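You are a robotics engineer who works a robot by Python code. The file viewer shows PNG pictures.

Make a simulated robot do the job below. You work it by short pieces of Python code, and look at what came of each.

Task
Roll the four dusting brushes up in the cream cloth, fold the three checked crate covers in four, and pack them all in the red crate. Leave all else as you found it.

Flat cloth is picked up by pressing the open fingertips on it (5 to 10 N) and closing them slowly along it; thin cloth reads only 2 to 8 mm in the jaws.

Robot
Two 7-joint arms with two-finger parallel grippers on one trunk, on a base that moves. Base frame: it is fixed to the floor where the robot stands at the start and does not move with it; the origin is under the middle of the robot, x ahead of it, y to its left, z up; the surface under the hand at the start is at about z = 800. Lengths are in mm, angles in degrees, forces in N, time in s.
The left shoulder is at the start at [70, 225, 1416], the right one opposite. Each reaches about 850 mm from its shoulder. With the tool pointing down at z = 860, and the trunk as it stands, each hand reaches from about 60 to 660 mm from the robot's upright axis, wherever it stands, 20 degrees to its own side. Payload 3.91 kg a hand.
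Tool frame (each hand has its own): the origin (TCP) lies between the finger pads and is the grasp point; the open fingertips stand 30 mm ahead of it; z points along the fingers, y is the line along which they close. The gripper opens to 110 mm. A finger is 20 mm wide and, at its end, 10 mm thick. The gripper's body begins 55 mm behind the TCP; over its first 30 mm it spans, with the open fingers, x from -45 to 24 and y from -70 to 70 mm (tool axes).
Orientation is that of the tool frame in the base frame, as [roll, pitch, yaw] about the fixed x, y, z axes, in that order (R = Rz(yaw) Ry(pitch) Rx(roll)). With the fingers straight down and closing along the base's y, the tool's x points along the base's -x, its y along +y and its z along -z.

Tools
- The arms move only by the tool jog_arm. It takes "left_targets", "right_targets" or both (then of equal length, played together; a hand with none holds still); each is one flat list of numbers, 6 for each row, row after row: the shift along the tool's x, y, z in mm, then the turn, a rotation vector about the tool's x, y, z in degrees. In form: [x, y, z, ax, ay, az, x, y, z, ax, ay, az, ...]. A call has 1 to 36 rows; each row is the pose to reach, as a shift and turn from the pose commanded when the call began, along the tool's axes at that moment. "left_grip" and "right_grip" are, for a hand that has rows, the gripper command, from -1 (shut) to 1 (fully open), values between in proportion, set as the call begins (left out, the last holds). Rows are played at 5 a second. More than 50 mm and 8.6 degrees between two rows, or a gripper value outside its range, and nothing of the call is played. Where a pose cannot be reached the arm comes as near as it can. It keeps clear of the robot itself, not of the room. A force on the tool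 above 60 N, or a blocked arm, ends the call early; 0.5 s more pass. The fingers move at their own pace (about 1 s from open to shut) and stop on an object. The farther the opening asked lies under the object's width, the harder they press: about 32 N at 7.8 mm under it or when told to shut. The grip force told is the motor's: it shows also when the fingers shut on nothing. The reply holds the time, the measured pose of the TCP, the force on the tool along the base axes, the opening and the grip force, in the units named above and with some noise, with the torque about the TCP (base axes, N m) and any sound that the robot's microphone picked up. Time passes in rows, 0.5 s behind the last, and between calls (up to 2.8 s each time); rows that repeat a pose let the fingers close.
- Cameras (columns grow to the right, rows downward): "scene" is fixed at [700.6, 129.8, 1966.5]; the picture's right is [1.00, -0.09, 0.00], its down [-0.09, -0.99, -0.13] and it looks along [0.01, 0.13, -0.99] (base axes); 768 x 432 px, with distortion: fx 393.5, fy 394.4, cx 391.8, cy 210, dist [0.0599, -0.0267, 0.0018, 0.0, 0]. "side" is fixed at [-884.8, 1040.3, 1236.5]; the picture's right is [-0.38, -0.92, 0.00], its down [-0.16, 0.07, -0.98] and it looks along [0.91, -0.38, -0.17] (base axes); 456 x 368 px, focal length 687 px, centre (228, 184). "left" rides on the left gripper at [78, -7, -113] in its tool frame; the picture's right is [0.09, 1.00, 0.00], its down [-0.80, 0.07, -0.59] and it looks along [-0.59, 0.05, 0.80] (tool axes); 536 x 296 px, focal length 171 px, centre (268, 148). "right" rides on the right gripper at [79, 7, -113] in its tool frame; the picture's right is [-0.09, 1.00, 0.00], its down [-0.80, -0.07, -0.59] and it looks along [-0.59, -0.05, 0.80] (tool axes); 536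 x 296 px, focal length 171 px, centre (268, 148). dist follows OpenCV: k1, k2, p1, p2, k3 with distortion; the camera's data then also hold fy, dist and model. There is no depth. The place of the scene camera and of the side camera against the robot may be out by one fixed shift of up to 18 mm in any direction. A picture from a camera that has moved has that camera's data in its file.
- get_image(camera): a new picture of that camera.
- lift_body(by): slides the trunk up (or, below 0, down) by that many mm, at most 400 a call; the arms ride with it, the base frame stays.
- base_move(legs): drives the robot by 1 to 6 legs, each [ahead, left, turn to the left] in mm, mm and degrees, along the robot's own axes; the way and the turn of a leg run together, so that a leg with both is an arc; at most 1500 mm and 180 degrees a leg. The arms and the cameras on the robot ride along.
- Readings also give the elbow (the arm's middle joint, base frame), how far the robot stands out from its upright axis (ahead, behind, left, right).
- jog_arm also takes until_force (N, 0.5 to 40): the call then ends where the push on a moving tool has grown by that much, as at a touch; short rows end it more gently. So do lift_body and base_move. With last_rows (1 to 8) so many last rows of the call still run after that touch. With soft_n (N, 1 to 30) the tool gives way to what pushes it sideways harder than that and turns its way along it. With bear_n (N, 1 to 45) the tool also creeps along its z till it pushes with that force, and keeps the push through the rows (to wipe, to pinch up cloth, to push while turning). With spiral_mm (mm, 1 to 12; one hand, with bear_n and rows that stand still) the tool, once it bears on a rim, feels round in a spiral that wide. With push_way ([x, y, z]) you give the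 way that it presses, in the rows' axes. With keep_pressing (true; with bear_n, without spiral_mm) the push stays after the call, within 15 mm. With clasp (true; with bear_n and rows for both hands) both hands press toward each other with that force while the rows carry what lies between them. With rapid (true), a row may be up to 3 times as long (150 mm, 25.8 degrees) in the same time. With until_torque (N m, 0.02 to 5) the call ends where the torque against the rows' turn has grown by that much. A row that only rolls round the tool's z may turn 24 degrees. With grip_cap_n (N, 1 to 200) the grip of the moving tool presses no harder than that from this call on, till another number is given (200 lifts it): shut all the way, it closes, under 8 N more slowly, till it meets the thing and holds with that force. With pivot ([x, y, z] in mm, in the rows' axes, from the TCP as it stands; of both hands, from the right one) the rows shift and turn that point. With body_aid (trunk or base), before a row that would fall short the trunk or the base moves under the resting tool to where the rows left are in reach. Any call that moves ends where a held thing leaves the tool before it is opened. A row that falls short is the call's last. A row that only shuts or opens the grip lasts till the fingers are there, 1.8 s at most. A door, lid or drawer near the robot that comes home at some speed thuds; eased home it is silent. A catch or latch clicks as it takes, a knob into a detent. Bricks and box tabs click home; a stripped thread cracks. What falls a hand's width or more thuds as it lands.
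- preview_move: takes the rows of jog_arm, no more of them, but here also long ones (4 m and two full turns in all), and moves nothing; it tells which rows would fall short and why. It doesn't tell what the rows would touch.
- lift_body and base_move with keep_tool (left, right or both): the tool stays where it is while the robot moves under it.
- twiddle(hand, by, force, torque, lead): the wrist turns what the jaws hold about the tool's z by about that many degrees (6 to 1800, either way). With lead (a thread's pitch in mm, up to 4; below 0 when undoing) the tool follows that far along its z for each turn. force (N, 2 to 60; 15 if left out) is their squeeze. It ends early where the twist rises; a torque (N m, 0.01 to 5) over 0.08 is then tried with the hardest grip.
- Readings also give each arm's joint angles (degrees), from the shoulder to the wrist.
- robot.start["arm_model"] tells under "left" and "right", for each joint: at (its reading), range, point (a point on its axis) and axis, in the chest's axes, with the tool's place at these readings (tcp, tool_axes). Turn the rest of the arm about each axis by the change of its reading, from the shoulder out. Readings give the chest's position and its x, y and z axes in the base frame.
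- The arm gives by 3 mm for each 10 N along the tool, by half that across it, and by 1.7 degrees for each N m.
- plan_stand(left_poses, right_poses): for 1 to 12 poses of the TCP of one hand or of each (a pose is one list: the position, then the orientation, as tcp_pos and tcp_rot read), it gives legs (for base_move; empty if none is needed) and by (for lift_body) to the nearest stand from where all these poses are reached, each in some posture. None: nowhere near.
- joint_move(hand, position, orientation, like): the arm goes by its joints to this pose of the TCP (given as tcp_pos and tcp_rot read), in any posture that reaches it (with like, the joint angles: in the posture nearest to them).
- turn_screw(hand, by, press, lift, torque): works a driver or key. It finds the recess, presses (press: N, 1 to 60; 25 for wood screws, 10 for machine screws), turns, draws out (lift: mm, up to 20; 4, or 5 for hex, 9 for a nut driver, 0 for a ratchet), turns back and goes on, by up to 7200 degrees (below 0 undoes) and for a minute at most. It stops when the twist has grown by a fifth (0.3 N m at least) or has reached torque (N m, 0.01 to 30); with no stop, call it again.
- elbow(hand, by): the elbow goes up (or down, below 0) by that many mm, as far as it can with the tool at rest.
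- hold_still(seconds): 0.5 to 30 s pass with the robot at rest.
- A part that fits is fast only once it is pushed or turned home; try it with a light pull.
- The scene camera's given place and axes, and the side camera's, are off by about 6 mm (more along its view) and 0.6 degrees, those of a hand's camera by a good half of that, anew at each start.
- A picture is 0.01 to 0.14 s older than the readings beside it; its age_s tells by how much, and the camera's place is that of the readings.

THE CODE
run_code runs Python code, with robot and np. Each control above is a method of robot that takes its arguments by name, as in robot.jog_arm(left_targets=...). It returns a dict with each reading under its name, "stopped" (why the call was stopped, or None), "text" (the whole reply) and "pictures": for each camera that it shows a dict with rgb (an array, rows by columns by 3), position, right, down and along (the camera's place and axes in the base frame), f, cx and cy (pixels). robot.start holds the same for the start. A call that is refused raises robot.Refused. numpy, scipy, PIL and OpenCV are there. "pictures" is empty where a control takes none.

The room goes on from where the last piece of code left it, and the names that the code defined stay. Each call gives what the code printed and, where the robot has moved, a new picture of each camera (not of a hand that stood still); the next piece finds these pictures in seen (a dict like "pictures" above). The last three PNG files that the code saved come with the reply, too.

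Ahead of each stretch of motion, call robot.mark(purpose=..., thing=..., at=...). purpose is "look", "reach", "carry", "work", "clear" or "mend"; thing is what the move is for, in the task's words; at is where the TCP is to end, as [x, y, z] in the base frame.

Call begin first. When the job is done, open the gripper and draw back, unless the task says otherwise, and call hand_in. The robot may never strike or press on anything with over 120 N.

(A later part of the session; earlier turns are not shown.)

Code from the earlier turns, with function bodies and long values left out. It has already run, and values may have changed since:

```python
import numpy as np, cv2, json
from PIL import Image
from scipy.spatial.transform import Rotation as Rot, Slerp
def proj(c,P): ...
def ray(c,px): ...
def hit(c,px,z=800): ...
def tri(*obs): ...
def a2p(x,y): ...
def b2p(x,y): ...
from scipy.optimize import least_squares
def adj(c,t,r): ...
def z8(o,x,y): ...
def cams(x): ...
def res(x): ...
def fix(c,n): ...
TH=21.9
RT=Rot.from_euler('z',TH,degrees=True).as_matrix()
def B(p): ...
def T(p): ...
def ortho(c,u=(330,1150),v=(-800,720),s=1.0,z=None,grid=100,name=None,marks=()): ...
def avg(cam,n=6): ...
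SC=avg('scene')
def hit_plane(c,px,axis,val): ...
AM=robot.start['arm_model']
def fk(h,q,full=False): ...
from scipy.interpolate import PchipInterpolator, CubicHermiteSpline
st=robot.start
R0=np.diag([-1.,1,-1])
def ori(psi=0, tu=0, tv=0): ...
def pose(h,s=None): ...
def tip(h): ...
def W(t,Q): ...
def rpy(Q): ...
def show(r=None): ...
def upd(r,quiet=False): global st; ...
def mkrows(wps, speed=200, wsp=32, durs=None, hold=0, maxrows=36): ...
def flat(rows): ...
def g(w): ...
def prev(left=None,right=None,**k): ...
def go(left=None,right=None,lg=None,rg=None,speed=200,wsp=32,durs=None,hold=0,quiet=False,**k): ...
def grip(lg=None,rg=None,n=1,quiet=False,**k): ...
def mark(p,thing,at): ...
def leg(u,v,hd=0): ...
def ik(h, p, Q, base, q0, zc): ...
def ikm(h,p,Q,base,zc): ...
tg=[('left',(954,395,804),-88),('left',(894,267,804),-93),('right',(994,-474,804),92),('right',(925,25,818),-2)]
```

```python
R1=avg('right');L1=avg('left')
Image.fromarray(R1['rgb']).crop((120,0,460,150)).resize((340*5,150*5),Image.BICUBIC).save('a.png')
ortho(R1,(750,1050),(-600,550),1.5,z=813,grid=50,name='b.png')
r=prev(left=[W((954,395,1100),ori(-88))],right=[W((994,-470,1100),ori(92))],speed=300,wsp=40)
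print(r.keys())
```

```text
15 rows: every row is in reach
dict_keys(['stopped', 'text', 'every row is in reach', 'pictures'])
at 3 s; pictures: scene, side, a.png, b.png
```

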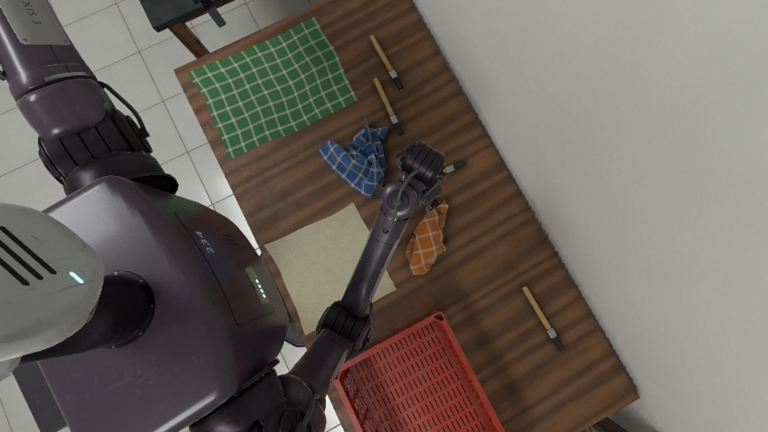

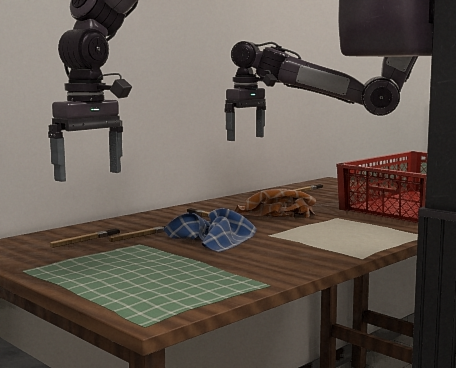

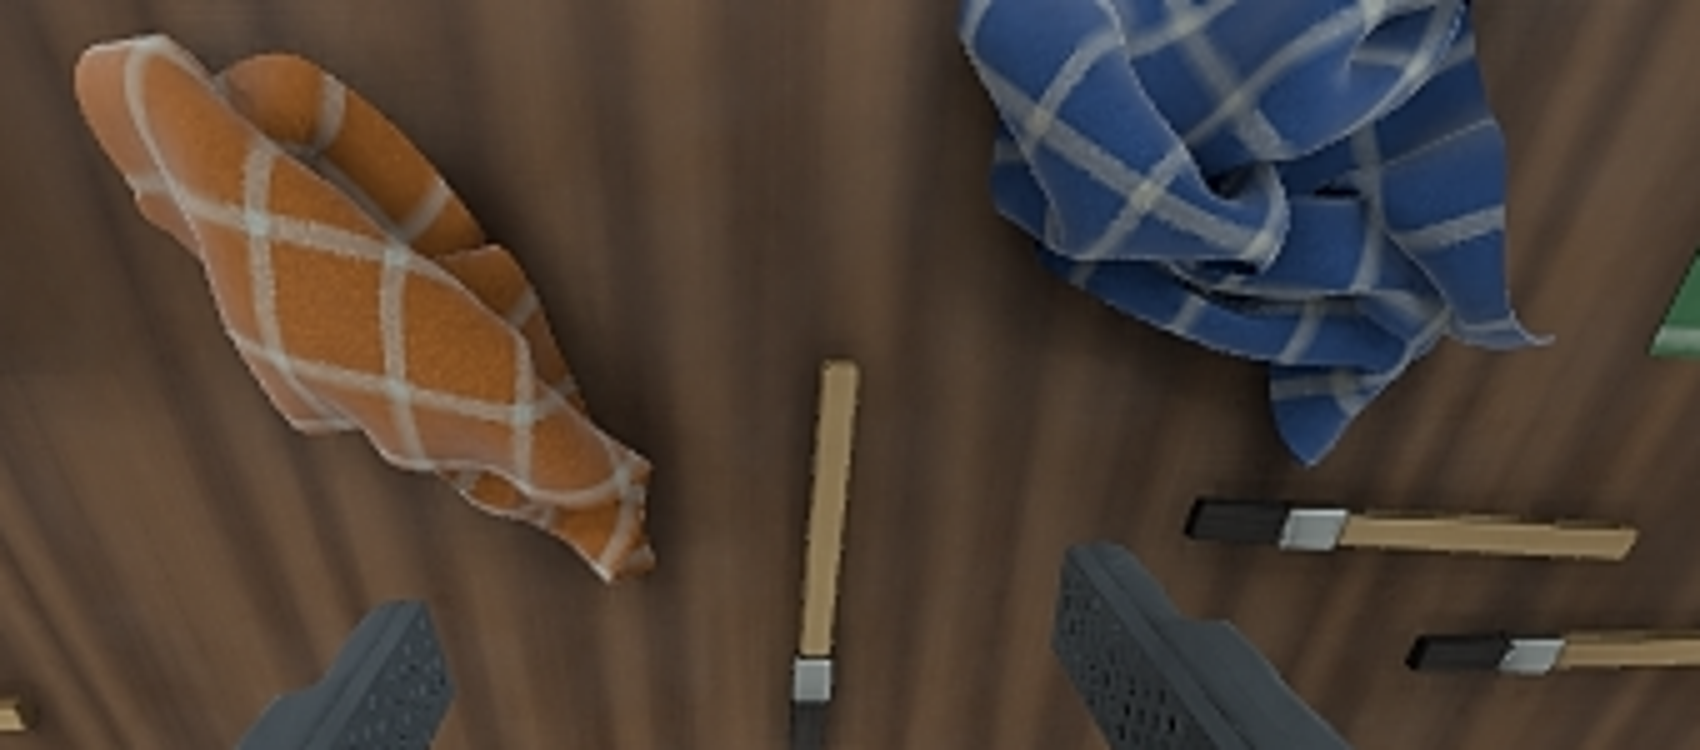

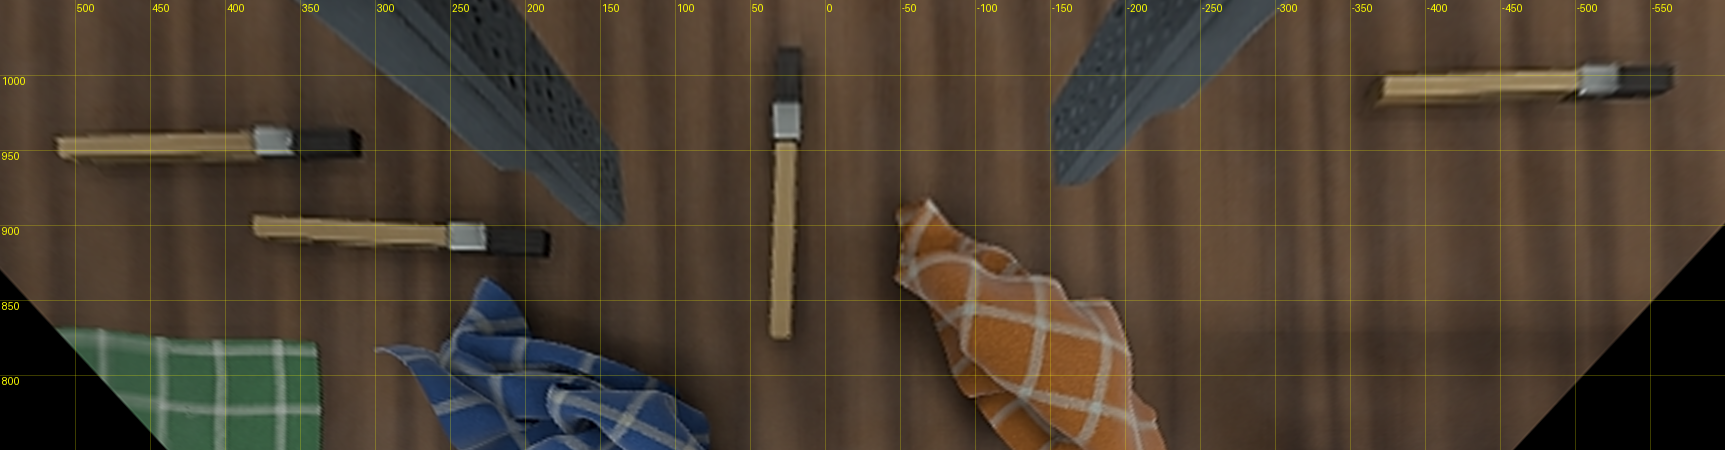

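```python
mark('reach','dusting brushes',(954,397,905))
go(left=[W((954,397,1075),ori(-88))],right=[W((994,-475,1075),ori(92))],lg=42,rg=42,speed=300,wsp=40)
upd(robot.lift_body(by=-200))
L2=avg('left');R2=avg('right')
w=Image.new('RGB',(1608,1200))
w.paste(Image.fromarray(L2['rgb']).crop((0,0,536,200)).resize((1608,600),Image.BICUBIC),(0,0));w.paste(Image.fromarray(R2['rgb']).crop((0,0,536,200)).resize((1608,600),Image.BICUBIC),(0,600));w.save('a.png')
ortho(L2,(850,1020),(150,550),4,z=816,grid=50,name='b.png');ortho(R2,(940,1050),(-600,-340),4,z=816,grid=50,name='c.png')
```

```text
left tip [ 585.   634.8 1025.4] z [   0    0 -100] x [-100   -9    0] w 91.7 gf 0.1 F [ 1.3 -1.9 -0.8] q [  92   97 -111   72  -72    5   66] elb [ 361.  469. 1409.]
right tip [ 826.9   -7.7 1022.5] z [   1    0 -100] x [-100   -8   -1] w 94.6 gf 0.1 F [-0.8  0.2 -0.4] q [  18   -7  -32   91   10 -110   24] elb [ 547. -219. 1140.]
t 6.6 base [355.9 -57.3] 4.7 chest z 1417.0 stopped stopped in row 1 (right hand): the arm was blocked (arm near the robot's body); the commanded pose is now the measured one
["left joints allow a turn about the tool's z of: [240.0, -100.0]", "right joints allow a turn about the tool's z of: [170.0, -230.0]", 'stops so far: 1', "stopped in row 1 (right hand): the arm was blocked (arm near the robot's body); the commanded pose is now the measured one"]
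left tip [583.5 634.1 855.3] z [   0   -1 -100] x [-100   -9    0] w 42.2 gf 0.0 F [ 1.3 -0.2 -1.7] q [  85   97 -106   72  -70    7   67] elb [ 364.  470. 1245.]
right tip [825.5  -8.4 852.5] z [   1   -1 -100] x [-100   -8   -1] w 42.0 gf 0.0 F [0.2 0.6 1. ] q [  18   -7  -32   91    9 -110   25] elb [ 547. -218.  972.]
t 9.4 base [355.9 -57.3] 4.7 chest z 1249.2 stopped the arm was blocked (arm near the robot's body); the commanded pose is now the measured one
['stops so far: 2', "stopped: the arm was blocked (arm near the robot's body); the commanded pose is now the measured one"]
at 9 s; pictures: scene, right, left, side, a.png, b.png, c.png
```

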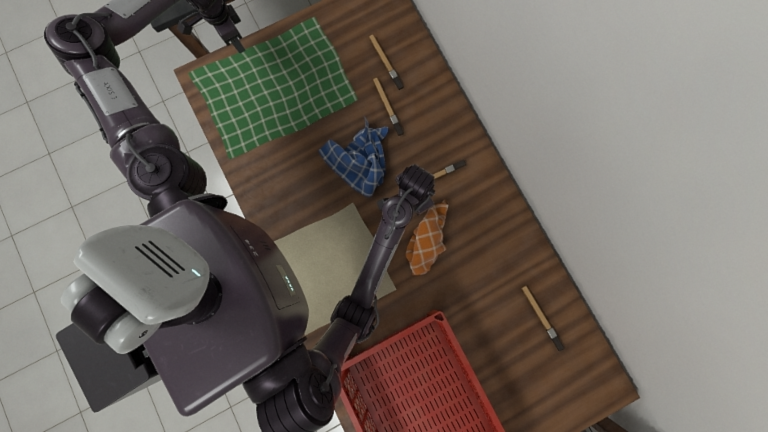

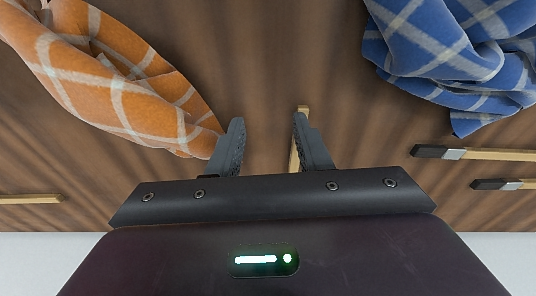

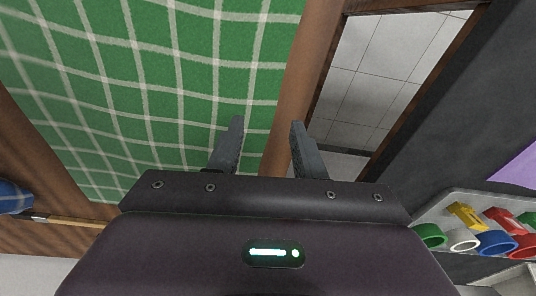

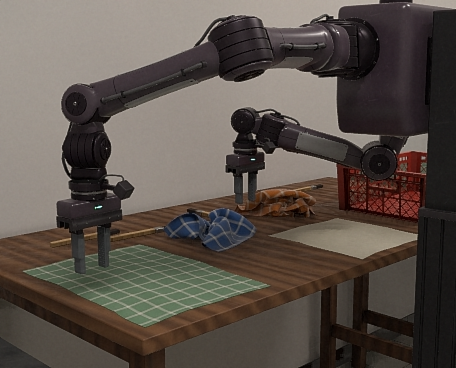

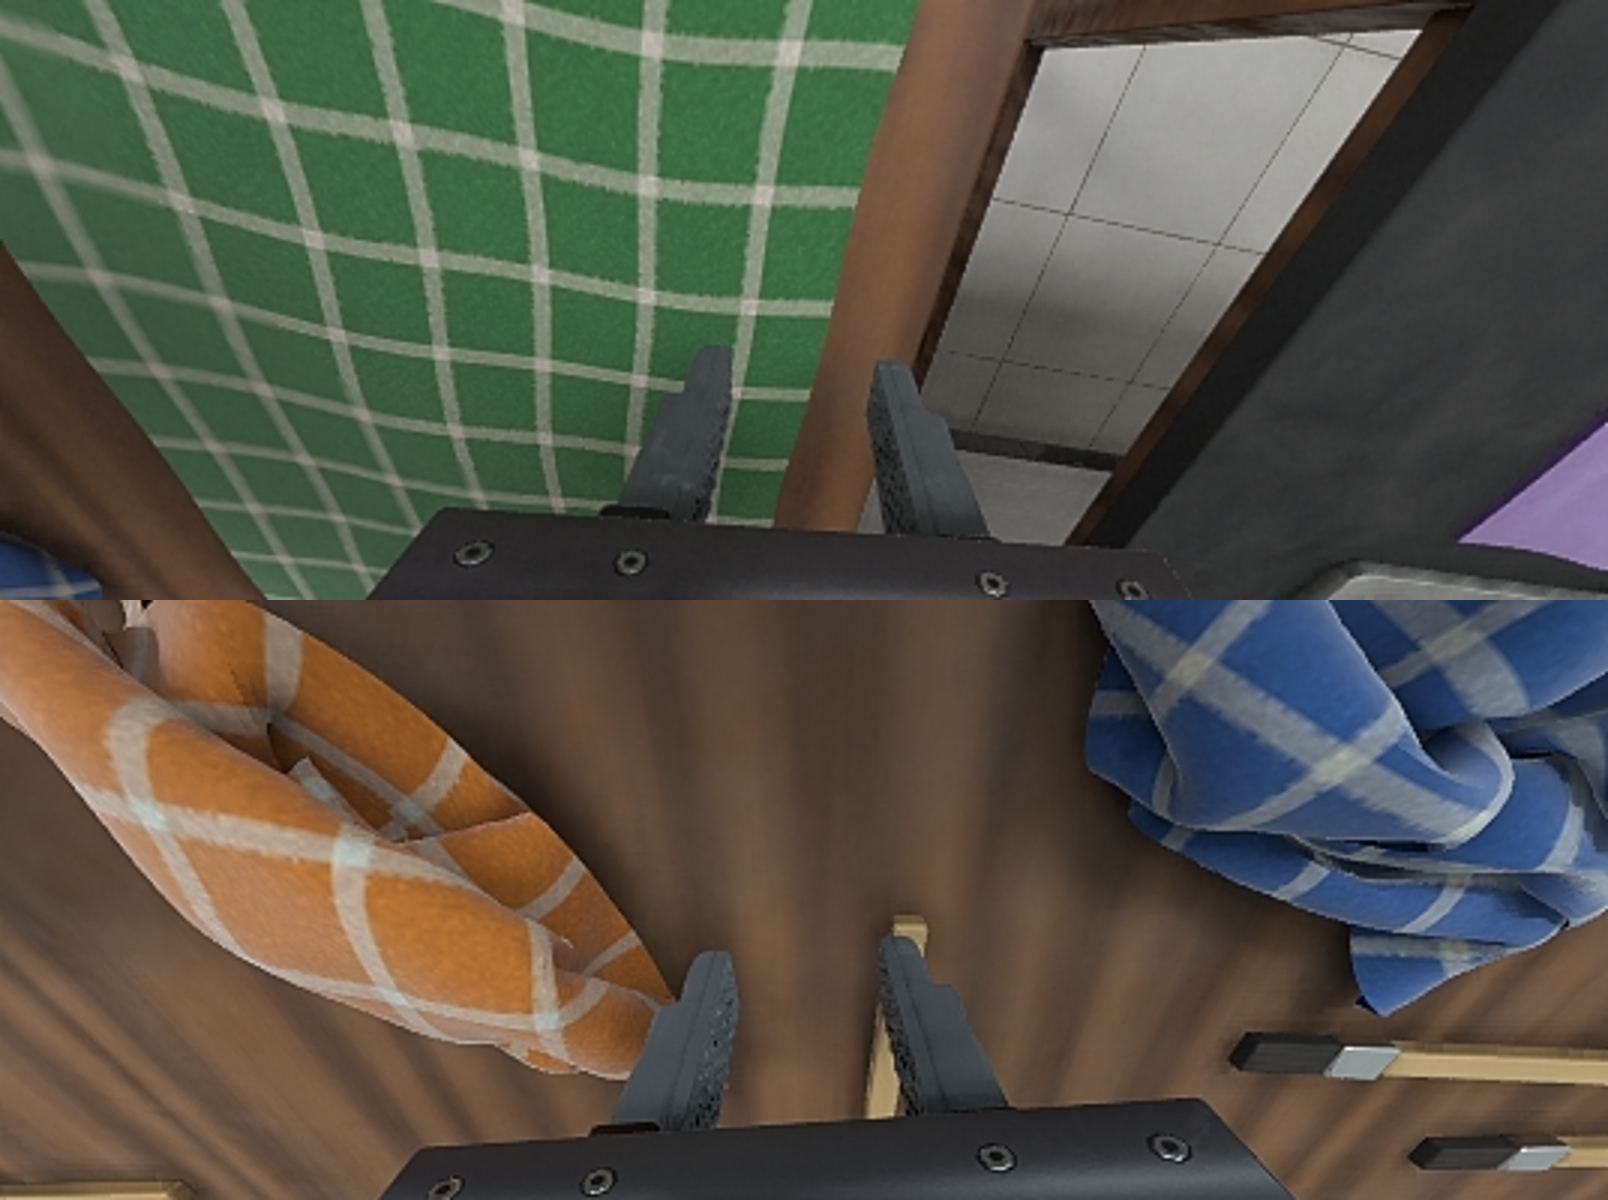

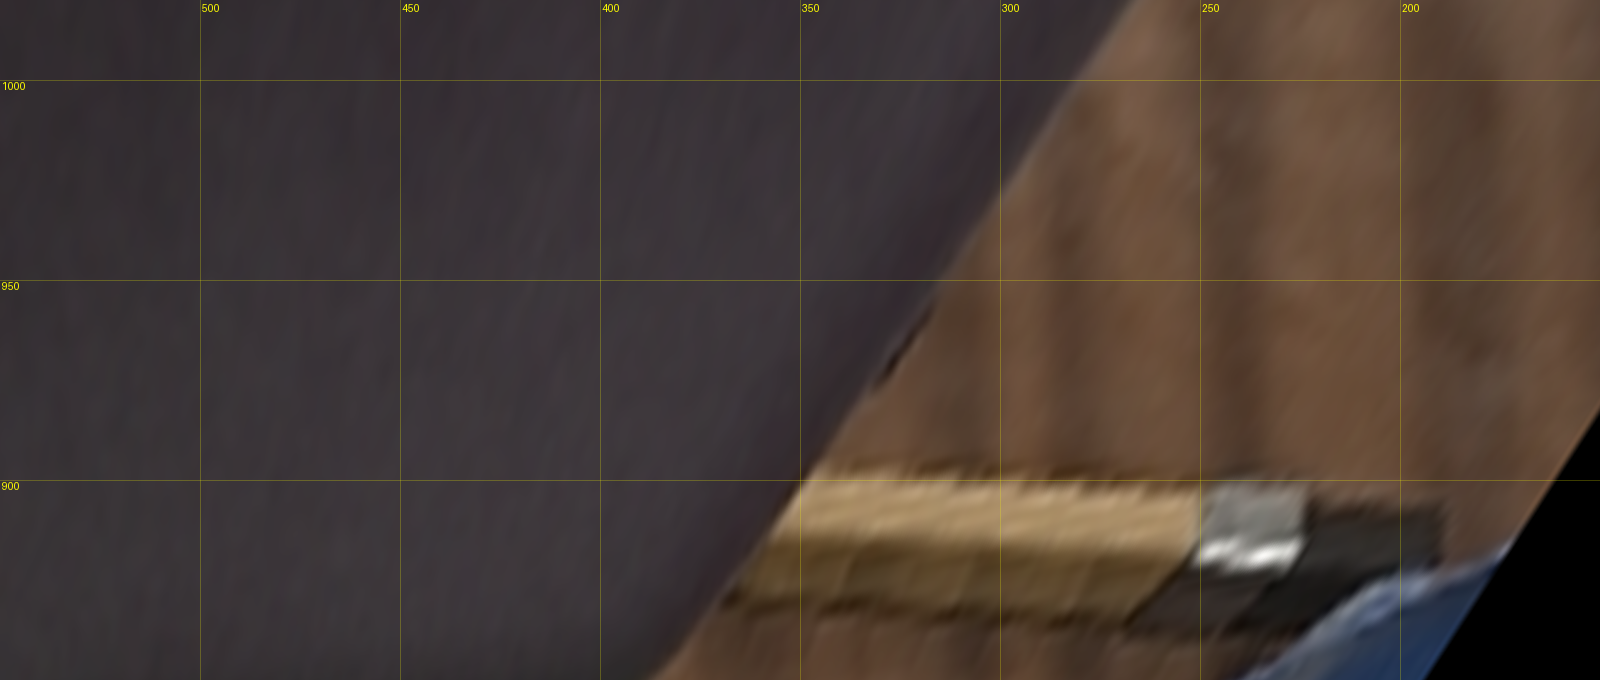

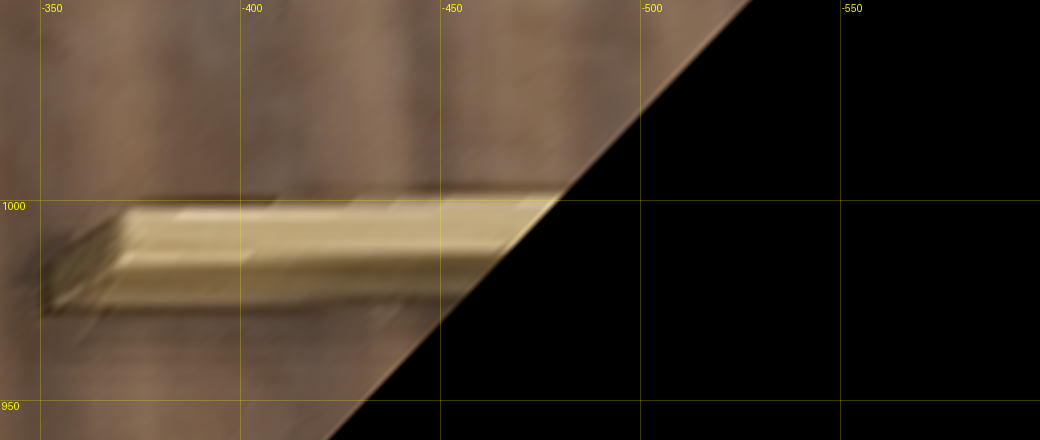

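```python
class Stop(Exception): pass
def upd(r,quiet=False,ok=False):
    global st; st=r
    if not quiet or r['stopped']: show(r)
    if r['stopped'] and not ok: raise Stop(r['stopped'])
    return r
def go(left=None,right=None,lg=None,rg=None,speed=200,wsp=32,durs=None,hold=0,quiet=False,ok=False,**k):
    rows=mkrows({h:w for h,w in (('left',left),('right',right)) if w},speed,wsp,durs,hold)
    a=flat(rows)
    pv=robot.preview_move(**a)
    if 'every row is in reach' not in pv['text']: raise Stop('preview: '+pv['text'])
    if lg is not None:a['left_grip']=g(lg)
    if rg is not None:a['right_grip']=g(rg)
    return upd(robot.jog_arm(**a,**k),quiet,ok or 'until_force' in k)
def chain(h,q=None):
    q=st[h+'_joint angles'] if q is None else q
    P,Q,pts,axs=fk(h,q,True);C=np.array(st['chest axes']).T
    return np.array([T(C@p+st['chest position']) for p in list(pts)+[P]])
c=chain('right');print(c,chain('left'),sep='\n')
s_,e_,w_=c[1],c[3],c[5];ax=(w_-s_)/np.linalg.norm(w_-s_)
for a in range(-90,91,15):
    print(a,s_+Rot.from_rotvec(ax*np.radians(a)).apply(e_-s_))
```

```text
[[ 437.8 -207.3 1249.3]
 [ 443.9 -277.  1249.3]
 [ 470.  -263.2 1164.4]
 [ 545.6 -219.   972.4]
 [ 759.4  -45.6 1048.7]
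 [ 820.8  -11.  1074.1]
 [ 821.3  -11.1 1019.1]
 [ 822.4  -11.4  884.1]]
[[ 410.6  101.5 1249.5]
 [ 404.5  171.2 1249.5]
 [ 386.4  259.5 1250.4]
 [ 362.5  469.  1245.4]
 [ 584.3  623.3 1152.5]
 [ 580.3  631.1 1078. ]
 [ 580.4  631.1 1023. ]
 [ 580.9  630.8  888. ]]
-90 [ 730.9 -340.7 1186.2]
-75 [ 711.8 -348.6 1133.2]
-60 [ 685.3 -344.1 1083.1]
-45 [ 653.1 -327.3 1039.4]
-30 [ 617.5 -299.5 1004.9]
-15 [ 580.8 -262.6  982. ]
0 [ 545.6 -219.   972.4]
15 [ 514.2 -171.8  976.6]
30 [ 488.8 -124.1  994.4]
45 [ 471.2  -79.2 1024.6]
60 [ 462.4  -40.2 1065. ]
75 [ 463.2   -9.8 1113. ]
90 [ 473.5   10.1 1165.3]
at 9 s; pictures: none, as the robot has not moved
```

```python
mark('mend','right elbow clear of the body and crate',(825,-8,942))
upd(robot.lift_body(by=60))
upd(robot.elbow(hand='right',by=200))
```

```text
left tip [584.1 634.6 914. ] z [   0   -1 -100] x [-100   -9    0] w 42.2 gf 0.0 F [ 2.3 -1.9 -0.8] q [  85   97 -106   72  -70    7   67] elb [ 364.  470. 1304.]
right tip [825.7  -7.9 911.1] z [   0   -1 -100] x [-100   -8    0] w 42.0 gf 0.0 F [-0.6  0.4 -0.7] q [  18   -7  -33   91    9 -110   25] elb [ 547. -219. 1032.]
t 10.7 base [355.9 -57.3] 4.7 chest z 1308.5 stopped None
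['stops so far: 2']
left tip [584.3 634.6 914.4] z [   0   -1 -100] x [-100   -9    0] w 42.2 gf 0.1 F [ 2.1 -1.9 -0.9] q [  85   97 -106   72  -70    7   67] elb [ 364.  470. 1304.]
right tip [825.9  -7.8 911.8] z [   1   -1 -100] x [-100   -8   -1] w 42.0 gf 0.1 F [-0.4  0.3 -0.6] q [  18   -7  -33   91    9 -110   24] elb [ 547. -218. 1032.]
t 11.2 base [355.9 -57.3] 4.7 chest z 1308.5 stopped None
['right hand out of reach, approached as far as the arm can: row 1', 'stops so far: 2']
at 11 s; pictures: scene, right, left, side
```

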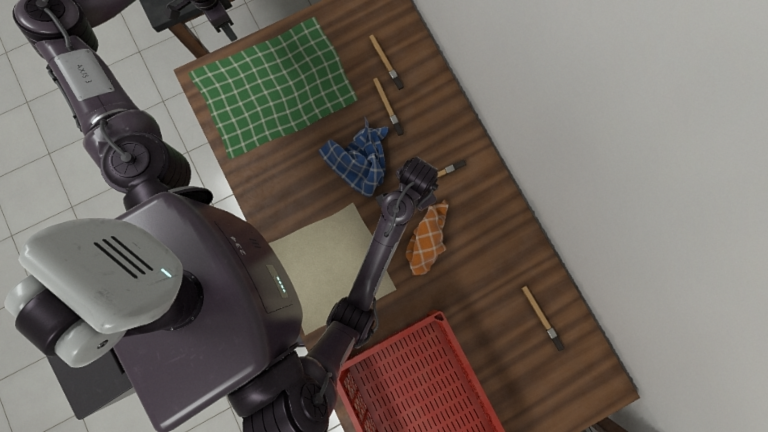

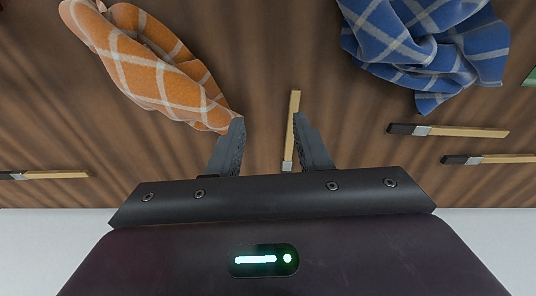

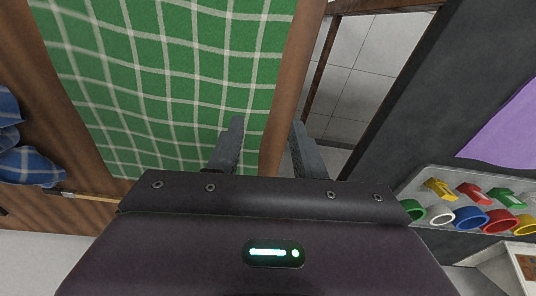

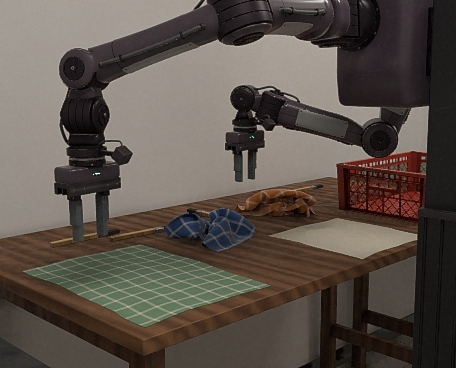

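```python
def base_now():
    b=st['robot x, y, heading'];t=T([b[0],b[1],0]);return (t[0],t[1],b[2]-TH)
def iks(h,p,Q,base=None,zc=None,j3s=(20,0,-20,-40,-60,-80,-100,-120),pr=True):
    base=base or base_now();zc=zc or st['chest position'][2]
    C=Rot.from_euler('z',base[2],degrees=True).as_matrix();o=np.array([base[0],base[1],zc])+C@[4,2,0]
    pc=C.T@(p-o);Qc=C.T@Q;rg=np.array(AM[h]['range']);out=[]
    for j3 in j3s:
        def f(q):
            P,M=fk(h,q);return np.r_[P-pc,Rot.from_matrix(M@Qc.T).as_rotvec(degrees=True)*5,(q[2]-j3)*2]
        best=None
        for q7 in (-90,0,90):
            s=least_squares(f,np.array([50,30,j3,60,-30,-50,q7],float),bounds=(rg[:,0]+1,rg[:,1]-1),max_nfev=40)
            if best is None or s.cost<best.cost:best=s
            if s.cost<.5:break
        e=np.linalg.norm(best.fun);el=C@fk(h,best.x,True)[2][3]+o
        out.append((best.x,e,el))
        if pr:print('  ',best.x.round(),round(e,1),el.round())
    return out
for zc,t,ps in [(1308,(994,-475,940),92),(1240,(994,-475,806),92),(1240,(928,25,806),-2),(1308,(928,25,900),-2)]:
    print(zc,t);iks('right',*W(t,ori(ps)),zc=zc)
```

```text
1308 (994, -475, 940)
   [ 55.  26.  20.  32. -70. -93. -50.] 0.0 [ 685. -395. 1171.]
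   [ 63.  31.   0.  20. -78. -76. -38.] 0.0 [ 695. -413. 1211.]
   [ 70.  33. -20.  14. -80. -60. -33.] 0.0 [ 704. -413. 1238.]
   [ 76.  31. -40.   7. -81. -43. -30.] 0.0 [ 714. -402. 1260.]
   [ 80.  29. -60.   3. -82. -26. -27.] 1.3 [ 723. -384. 1272.]
   [ 81.  28. -80.   6. -83.  -7. -20.] 2.1 [ 725. -379. 1271.]
   [  83.   28. -100.   10.  -81.   12.  -13.] 0.5 [ 725. -377. 1271.]
   [  88.   33. -120.   28.  -73.   26.    1.] 0.0 [ 716. -405. 1291.]
1240 (994, -475, 806)
   [ 43.  20.  20.  44. -24. -90. -90.] 0.5 [ 656. -367. 1046.]
   [ 56.  29.   0.  21. -61. -72. -53.] 0.0 [ 684. -406. 1111.]
   [ 66.  30. -20.   8. -65. -56. -47.] 0.0 [ 704. -402. 1152.]
   [ 71.  29. -40.   3. -70. -40. -38.] 5.8 [ 714. -390. 1168.]
   [ 73.  28. -60.   3. -74. -22. -29.] 9.8 [ 719. -380. 1171.]
   [ 74.  27. -80.   7. -75.  -4. -20.] 10.7 [ 719. -376. 1170.]
   [  76.   27. -100.   10.  -73.   14.  -11.] 8.8 [ 720. -374. 1170.]
   [  78.   26. -120.   13.  -68.   31.   -1.] 3.8 [ 722. -370. 1171.]
1240 (928, 25, 806)
   [  44.  -19.    0.   45.  -73. -101.   93.] 58.2 [ 648. -165. 1050.]
   [ 44. -16. -11.  45. -50. -92.  76.] 26.6 [ 649. -173. 1046.]
   [ 37. -17. -20.  52.  -9. -93.  42.] 0.0 [ 625. -169. 1026.]
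   [ 63. -14. -40.  20. -73. -59. 108.] 0.0 [ 701. -171. 1126.]
   [ 70. -17. -60.  11. -75. -38. 115.] 0.0 [ 703. -151. 1156.]
   [ 74. -22. -80.   5. -76. -17. 120.] 0.8 [ 694. -126. 1169.]
   [  75.  -22. -100.   10.  -76.    2.  130.] 0.7 [ 694. -126. 1169.]
   [  80.  -18. -120.   25.  -69.   20.  146.] 0.0 [ 708. -145. 1184.]
1308 (928, 25, 900)
   [  47.  -22.    8.   43.  -83. -109.  101.] 44.9 [ 652. -150. 1132.]
   [ 46. -18.  -7.  44. -61. -97.  85.] 18.4 [ 655. -167. 1125.]
   [ 37. -17. -20.  56.  -7. -97.  40.] 0.0 [ 624. -166. 1094.]
   [ 66. -14. -40.  21. -79. -59. 114.] 0.0 [ 706. -172. 1204.]
   [ 72. -15. -60.  17. -81. -38. 121.] 0.0 [ 710. -162. 1228.]
   [ 76. -16. -80.  17. -81. -17. 128.] 0.0 [ 709. -153. 1242.]
   [  79.  -16. -100.   23.  -78.    2.  137.] 0.0 [ 712. -154. 1253.]
   [  85.  -15. -120.   33.  -70.   21.  150.] 0.0 [ 719. -160. 1276.]
at 11 s; pictures: none, as the robot has not moved
```

```python
def jpath(h,q1,n=8):
    q0=np.array(st[h+'_joint angles'])
    for s in np.linspace(0,1,n+1):
        c=chain(h,q0+(np.array(q1)-q0)*s);d=c[7]-c[6];d/=np.linalg.norm(d)
        print(round(s,2),'elb',c[3].round(),'wr',c[5].round(),'tip',(c[7]+30*d).round(),'z',(d*100).round())
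o=iks('right',*W((994,-475,955),ori(92)),j3s=(15,));qB4=o[0][0]
jpath('right',qB4)
def jm(h,t,Q,like=None):
    p,Q=W(t,Q);k={} if like is None else {'like':[float(a) for a in like]}
    return upd(robot.joint_move(hand=h,position=[float(a) for a in B(p)],orientation=[float(a) for a in rpy(Q)],**k))
```

```text
[ 60.  28.  15.  26. -78. -90. -41.] 0.0 [ 692. -404. 1195.]
0.0 elb [ 546. -218. 1032.] wr [ 821.  -10. 1133.] tip [823. -11. 913.] z [   1.   -0. -100.]
0.12 elb [ 575. -241. 1040.] wr [ 873.  -50. 1110.] tip [881. -82. 893.] z [  3. -14. -99.]
0.25 elb [ 603. -264. 1053.] wr [ 921. -103. 1097.] tip [ 929. -158.  884.] z [  4. -25. -97.]
0.38 elb [ 628. -287. 1071.] wr [ 961. -165. 1094.] tip [ 967. -233.  885.] z [  2. -31. -95.]
0.5 elb [ 649. -310. 1091.] wr [ 991. -232. 1100.] tip [ 991. -304.  892.] z [  0. -33. -94.]
0.62 elb [ 667. -333. 1115.] wr [1008. -300. 1113.] tip [1004. -367.  903.] z [ -2. -31. -95.]
0.75 elb [ 681. -356. 1140.] wr [1014. -364. 1131.] tip [1006. -417.  918.] z [ -3. -24. -97.]
0.88 elb [ 689. -379. 1168.] wr [1009. -421. 1152.] tip [1002. -452.  934.] z [ -3. -14. -99.]
1.0 elb [ 693. -401. 1195.] wr [ 995. -471. 1175.] tip [ 995. -471.  955.] z [  -0.   -0. -100.]
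at 11 s; pictures: none, as the robot has not moved
```

```python
mark('reach','dusting brushes',(994,-475,985))
jm('right',(994,-475,955),ori(92),qB4)
mark('reach','dusting brushes',(954,397,985))
go(left=[W((954,397,955),ori(-88))],speed=300,wsp=40)
```

```text
left tip [582.7 635.9 913.6] z [   0   -1 -100] x [-100   -9    0] w 42.2 gf 0.0 F [ 1.2 -2.4 -2.6] q [  85   97 -106   72  -70    7   67] elb [ 364.  470. 1304.]
right tip [853.7 -35.2 903.7] z [  9  -8 -99] x [-98 -16  -7] w 42.0 gf 0.1 F [ 0.9 -0.5  0.1] q [  20   -3  -33   90    7 -106   22] elb [ 559. -239. 1033.]
t 12.3 base [355.9 -57.3] 4.7 chest z 1308.5 stopped stopped (right hand): the arm was blocked (arm near the robot's body); the commanded pose is now the measured one
['stops so far: 3', "stopped (right hand): the arm was blocked (arm near the robot's body); the commanded pose is now the measured one"]
Traceback (most recent call last):
  File "code17", line 3, in <module>
    jm('right',(994,-475,955),ori(92),qB4)
    ~~^^^^^^^^^^^^^^^^^^^^^^^^^^^^^^^^^^^^
  File "code16", line 11, in jm
    return upd(robot.joint_move(hand=h,position=[float(a) for a in B(p)],orientation=[float(a) for a in rpy(Q)],**k))
  File "code13", line 6, in upd
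    if r['stopped'] and not ok: raise Stop(r['stopped'])
                                ^^^^^^^^^^^^^^^^^^^^^^^^
Stop: stopped (right hand): the arm was blocked (arm near the robot's body); the commanded pose is now the measured one
at 12 s; pictures: scene, right, side
```

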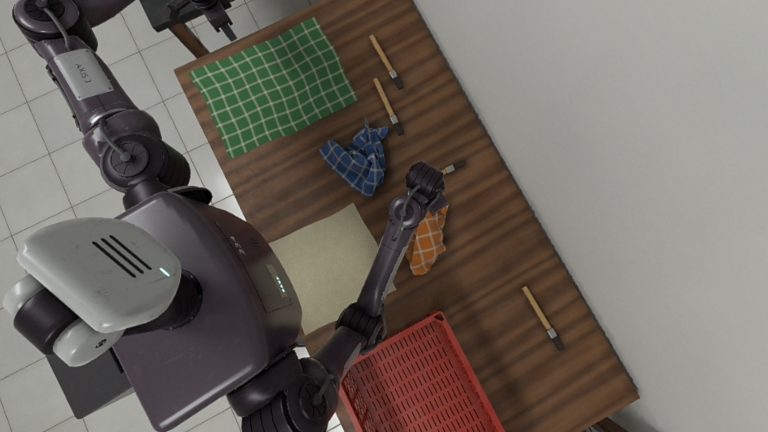

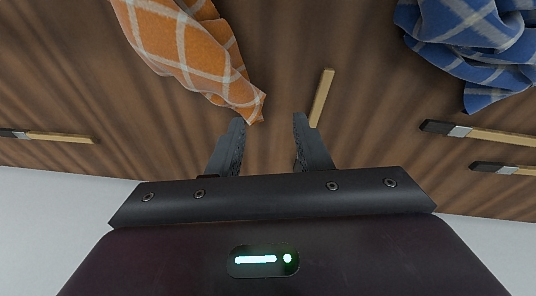

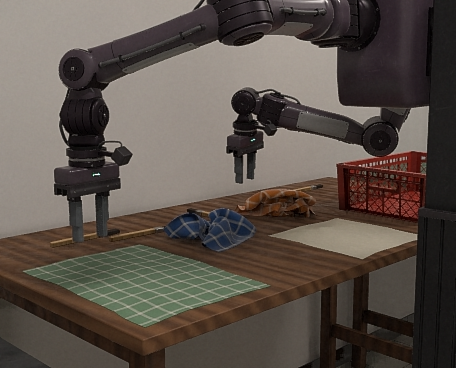

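```python
mark('reach','dusting brushes',(994,-475,985))
jm('right',(994,-475,955),ori(92),qB4)
mark('reach','dusting brushes',(954,397,985))
go(left=[W((954,397,955),ori(-88))],speed=300,wsp=40)
```

```text
left tip [584.2 634.5 914.4] z [   0   -1 -100] x [-100   -9    0] w 42.2 gf 0.1 F [ 0.5 -1.3 -2.7] q [  85   97 -106   72  -70    7   67] elb [ 364.  470. 1304.]
right tip [859.1 -36.5 903.9] z [ 10  -8 -99] x [-98 -18  -8] w 42.0 gf 0.0 F [ 1.5  0.3 -0.1] q [  20   -3  -34   89    6 -106   22] elb [ 562. -240. 1034.]
t 13.2 base [355.9 -57.3] 4.7 chest z 1308.5 stopped stopped (right hand): the arm was blocked (arm near the robot's body); the commanded pose is now the measured one
['stops so far: 4', "stopped (right hand): the arm was blocked (arm near the robot's body); the commanded pose is now the measured one"]
Traceback (most recent call last):
  File "code18", line 3, in <module>
    jm('right',(994,-475,955),ori(92),qB4)
    ~~^^^^^^^^^^^^^^^^^^^^^^^^^^^^^^^^^^^^
  File "code16", line 11, in jm
    return upd(robot.joint_move(hand=h,position=[float(a) for a in B(p)],orientation=[float(a) for a in rpy(Q)],**k))
  File "code13", line 6, in upd
    if r['stopped'] and not ok: raise Stop(r['stopped'])
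                                ^^^^^^^^^^^^^^^^^^^^^^^^
Stop: stopped (right hand): the arm was blocked (arm near the robot's body); the commanded pose is now the measured one
at 13 s; pictures: scene, right, side
```

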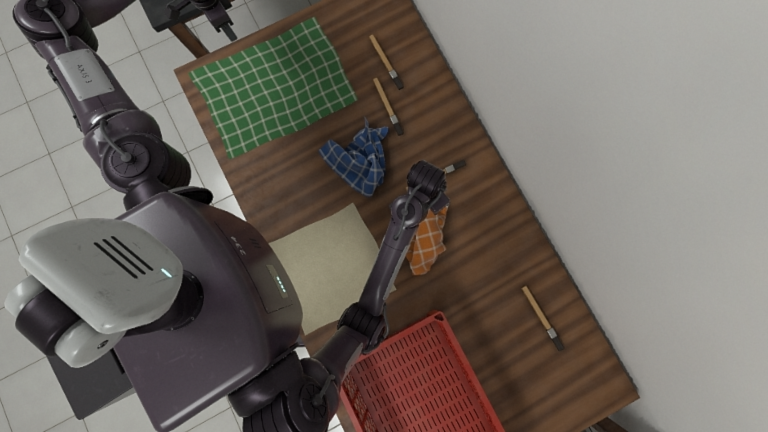

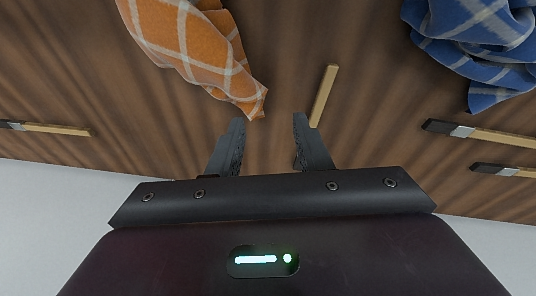

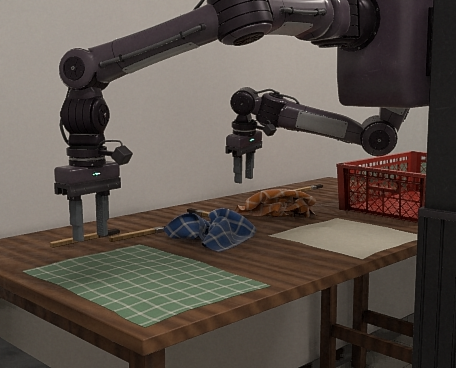

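```python
SD=avg('side');SC=avg('scene')
gm=lambda a:(255*(a/255.)**.6).astype('u1')
Image.fromarray(gm(SD['rgb'])).crop((210,50,440,200)).resize((230*7,150*7),Image.BICUBIC).save('a.png')
Image.fromarray(gm(SC['rgb'])).crop((180,140,480,432)).resize((300*4,292*4),Image.BICUBIC).save('b.png')
print(st['text'])
```

```text
t: 13.2
left_tcp_pos: [305.3, 806.8, 944.4]
left_tcp_rot: [-179.7, 0.0, -153.0]
left_wrist_force: [0.9, -1.0, -2.7]
left_torque: [0.05, 0.21, 0.0]
left_grip_width: 42.2
left_grasp_force: 0.1
left_joint angles: [85.3, 96.6, -106.0, 72.3, -70.3, 6.9, 66.8]
left_elbow: [162.0, 572.0, 1304.0]
right_tcp_pos: [807.0, 287.8, 933.6]
right_tcp_rot: [-174.2, 4.7, -147.5]
right_wrist_force: [1.3, 0.8, -0.1]
right_torque: [-0.21, 0.16, -0.06]
right_grip_width: 42.0
right_grasp_force: 0.0
right_joint angles: [20.4, -2.8, -33.7, 88.8, 6.1, -105.9, 21.7]
right_elbow: [611.0, -13.0, 1034.0]
trunk travel left (down, up): [-804.0, 136.0]
robot x, y, heading: [351.6, 79.6, 26.6]
stands out: [540.0, 260.0, 730.0, 280.0]
chest position: [353.2, 83.8, 1308.5]
chest axes: [[0.8916, 0.4528, -0.0027], [-0.4528, 0.8916, -0.0028], [0.0012, 0.0037, 1.0]]
stops so far: 4
stopped (right hand): the arm was blocked (arm near the robot's body); the commanded pose is now the measured one
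at 13 s; pictures: a.png, b.png
```

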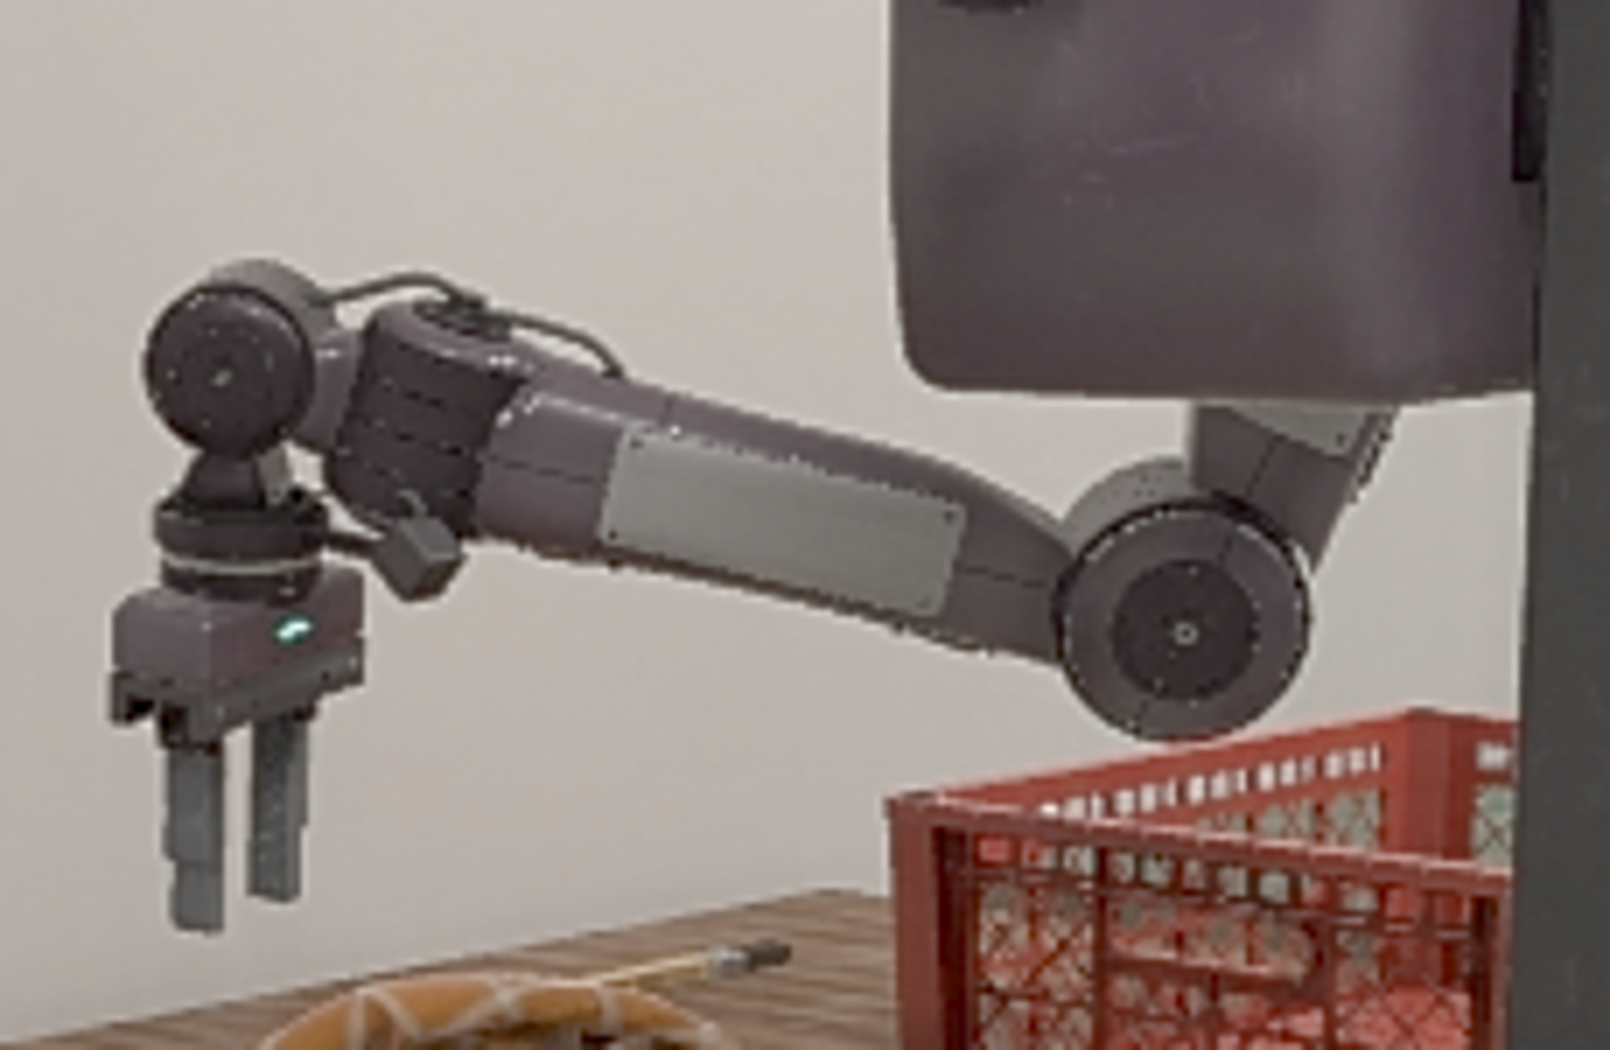

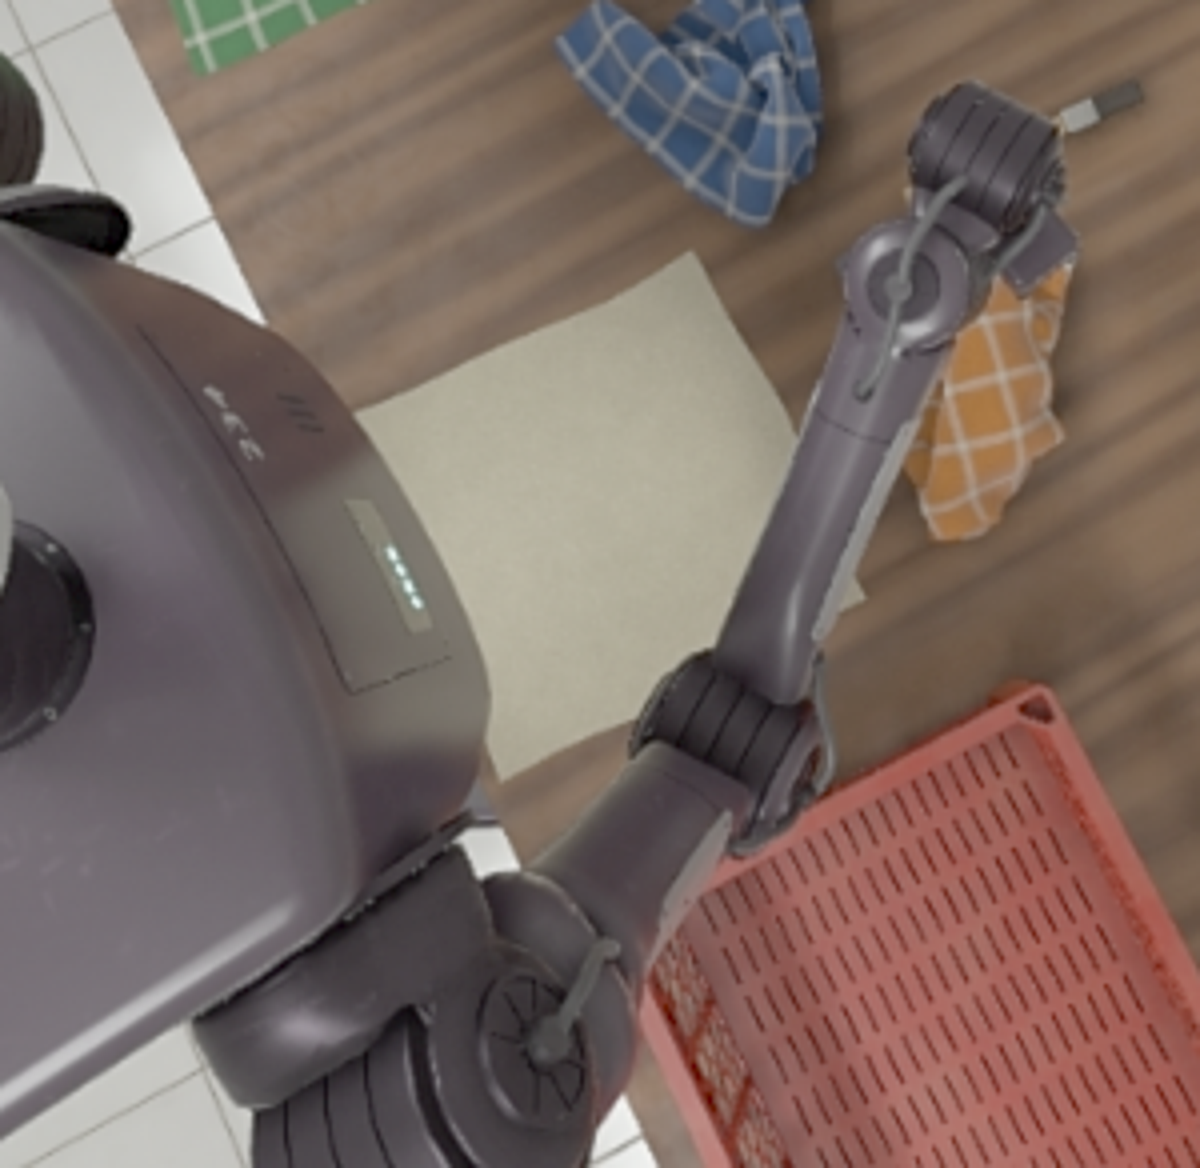

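```python
o=iks('right',*W((994,-475,955),ori(-88)),j3s=(10,));qB4=o[0][0]
mark('reach','dusting brushes',(994,-475,985))
jm('right',(994,-475,955),ori(-88),qB4)
mark('reach','dusting brushes',(954,397,985))
go(left=[W((954,397,955),ori(-88))],speed=300,wsp=40)
```

```text
[  44.   18.   10.   55.   25. -103.   48.] 0.0 [ 664. -357. 1119.]
left tip [584.3 634.5 914.4] z [   0   -1 -100] x [-100   -9    0] w 42.2 gf 0.0 F [-1.1 -0.5 -3.6] q [  85   96 -106   72  -70    7   66] elb [ 365.  470. 1304.]
right tip [ 994.3 -475.4  954.5] z [   0    0 -100] x [ -4 100   0] w 42.0 gf 0.0 F [0.4 1.2 0.8] q [  44   19   10   55   30 -104   44] elb [ 665. -358. 1120.]
t 15.7 base [355.9 -57.3] 4.7 chest z 1308.5 stopped None
['stops so far: 4']
left tip [958.5 396.7 956.1] z [   0    0 -100] x [ -3 100   0] w 42.2 gf 0.0 F [ 1.6  1.4 -0.8] q [  90   24 -125   25  -74   31    2] elb [ 677.  302. 1300.]
right tip [ 994.6 -476.9  954.4] z [   0    0 -100] x [ -4 100   0] w 42.0 gf 0.0 F [-0.7  0.5 -0.1] q [  43   19   12   57   22 -104   50] elb [ 660. -357. 1115.]
t 19.5 base [355.9 -57.3] 4.7 chest z 1308.6 stopped None
["left joints allow a turn about the tool's z of: [190.0, -180.0]", 'stops so far: 4']
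at 20 s; pictures: scene, right, left, side
```

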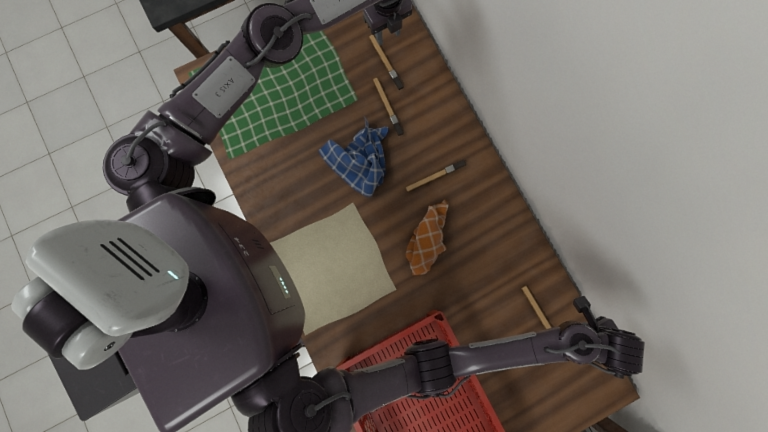

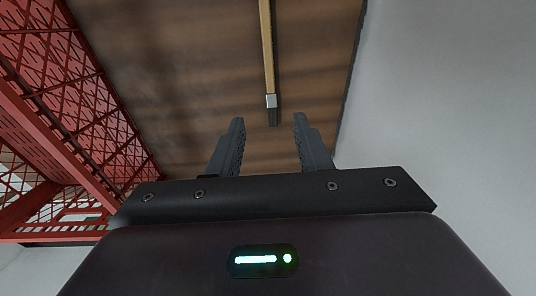

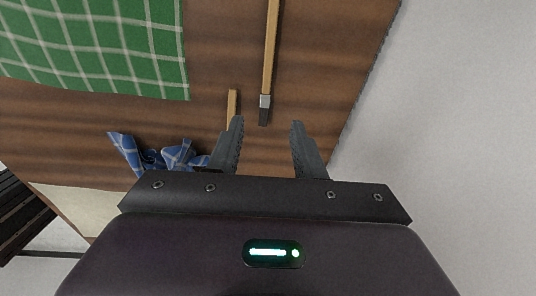

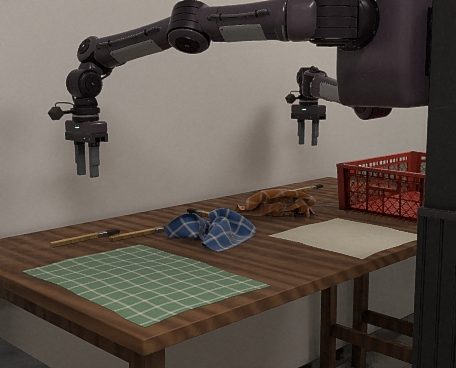

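```python
mark('reach','dusting brushes',(956,397,900))
upd(robot.lift_body(by=-85))
L2=avg('left');R2=avg('right')
w=Image.new('RGB',(1608,1200))
w.paste(Image.fromarray(L2['rgb']).crop((0,0,536,200)).resize((1608,600),Image.BICUBIC),(0,0));w.paste(Image.fromarray(R2['rgb']).crop((0,0,536,200)).resize((1608,600),Image.BICUBIC),(0,600));w.save('a.png')
ortho(L2,(850,1020),(150,550),4,z=816,grid=50,name='b.png');ortho(R2,(940,1050),(-600,-340),4,z=816,grid=50,name='c.png')
```

```text
left tip [957.4 396.5 872. ] z [   0    0 -100] x [ -3 100   0] w 42.2 gf 0.0 F [ 1.7 -0.4 -0.9] q [  90   24 -124   25  -74   31    2] elb [ 676.  304. 1215.]
right tip [ 994.  -476.6  870.1] z [   0    0 -100] x [ -4 100   0] w 42.0 gf 0.0 F [-0.8  0.3  1.2] q [  43   19   11   57   24 -104   48] elb [ 660. -357. 1031.]
t 21.1 base [355.9 -57.3] 4.7 chest z 1224.1 stopped None
['stops so far: 4']
at 21 s; pictures: scene, right, left, side, a.png, b.png, c.png
```

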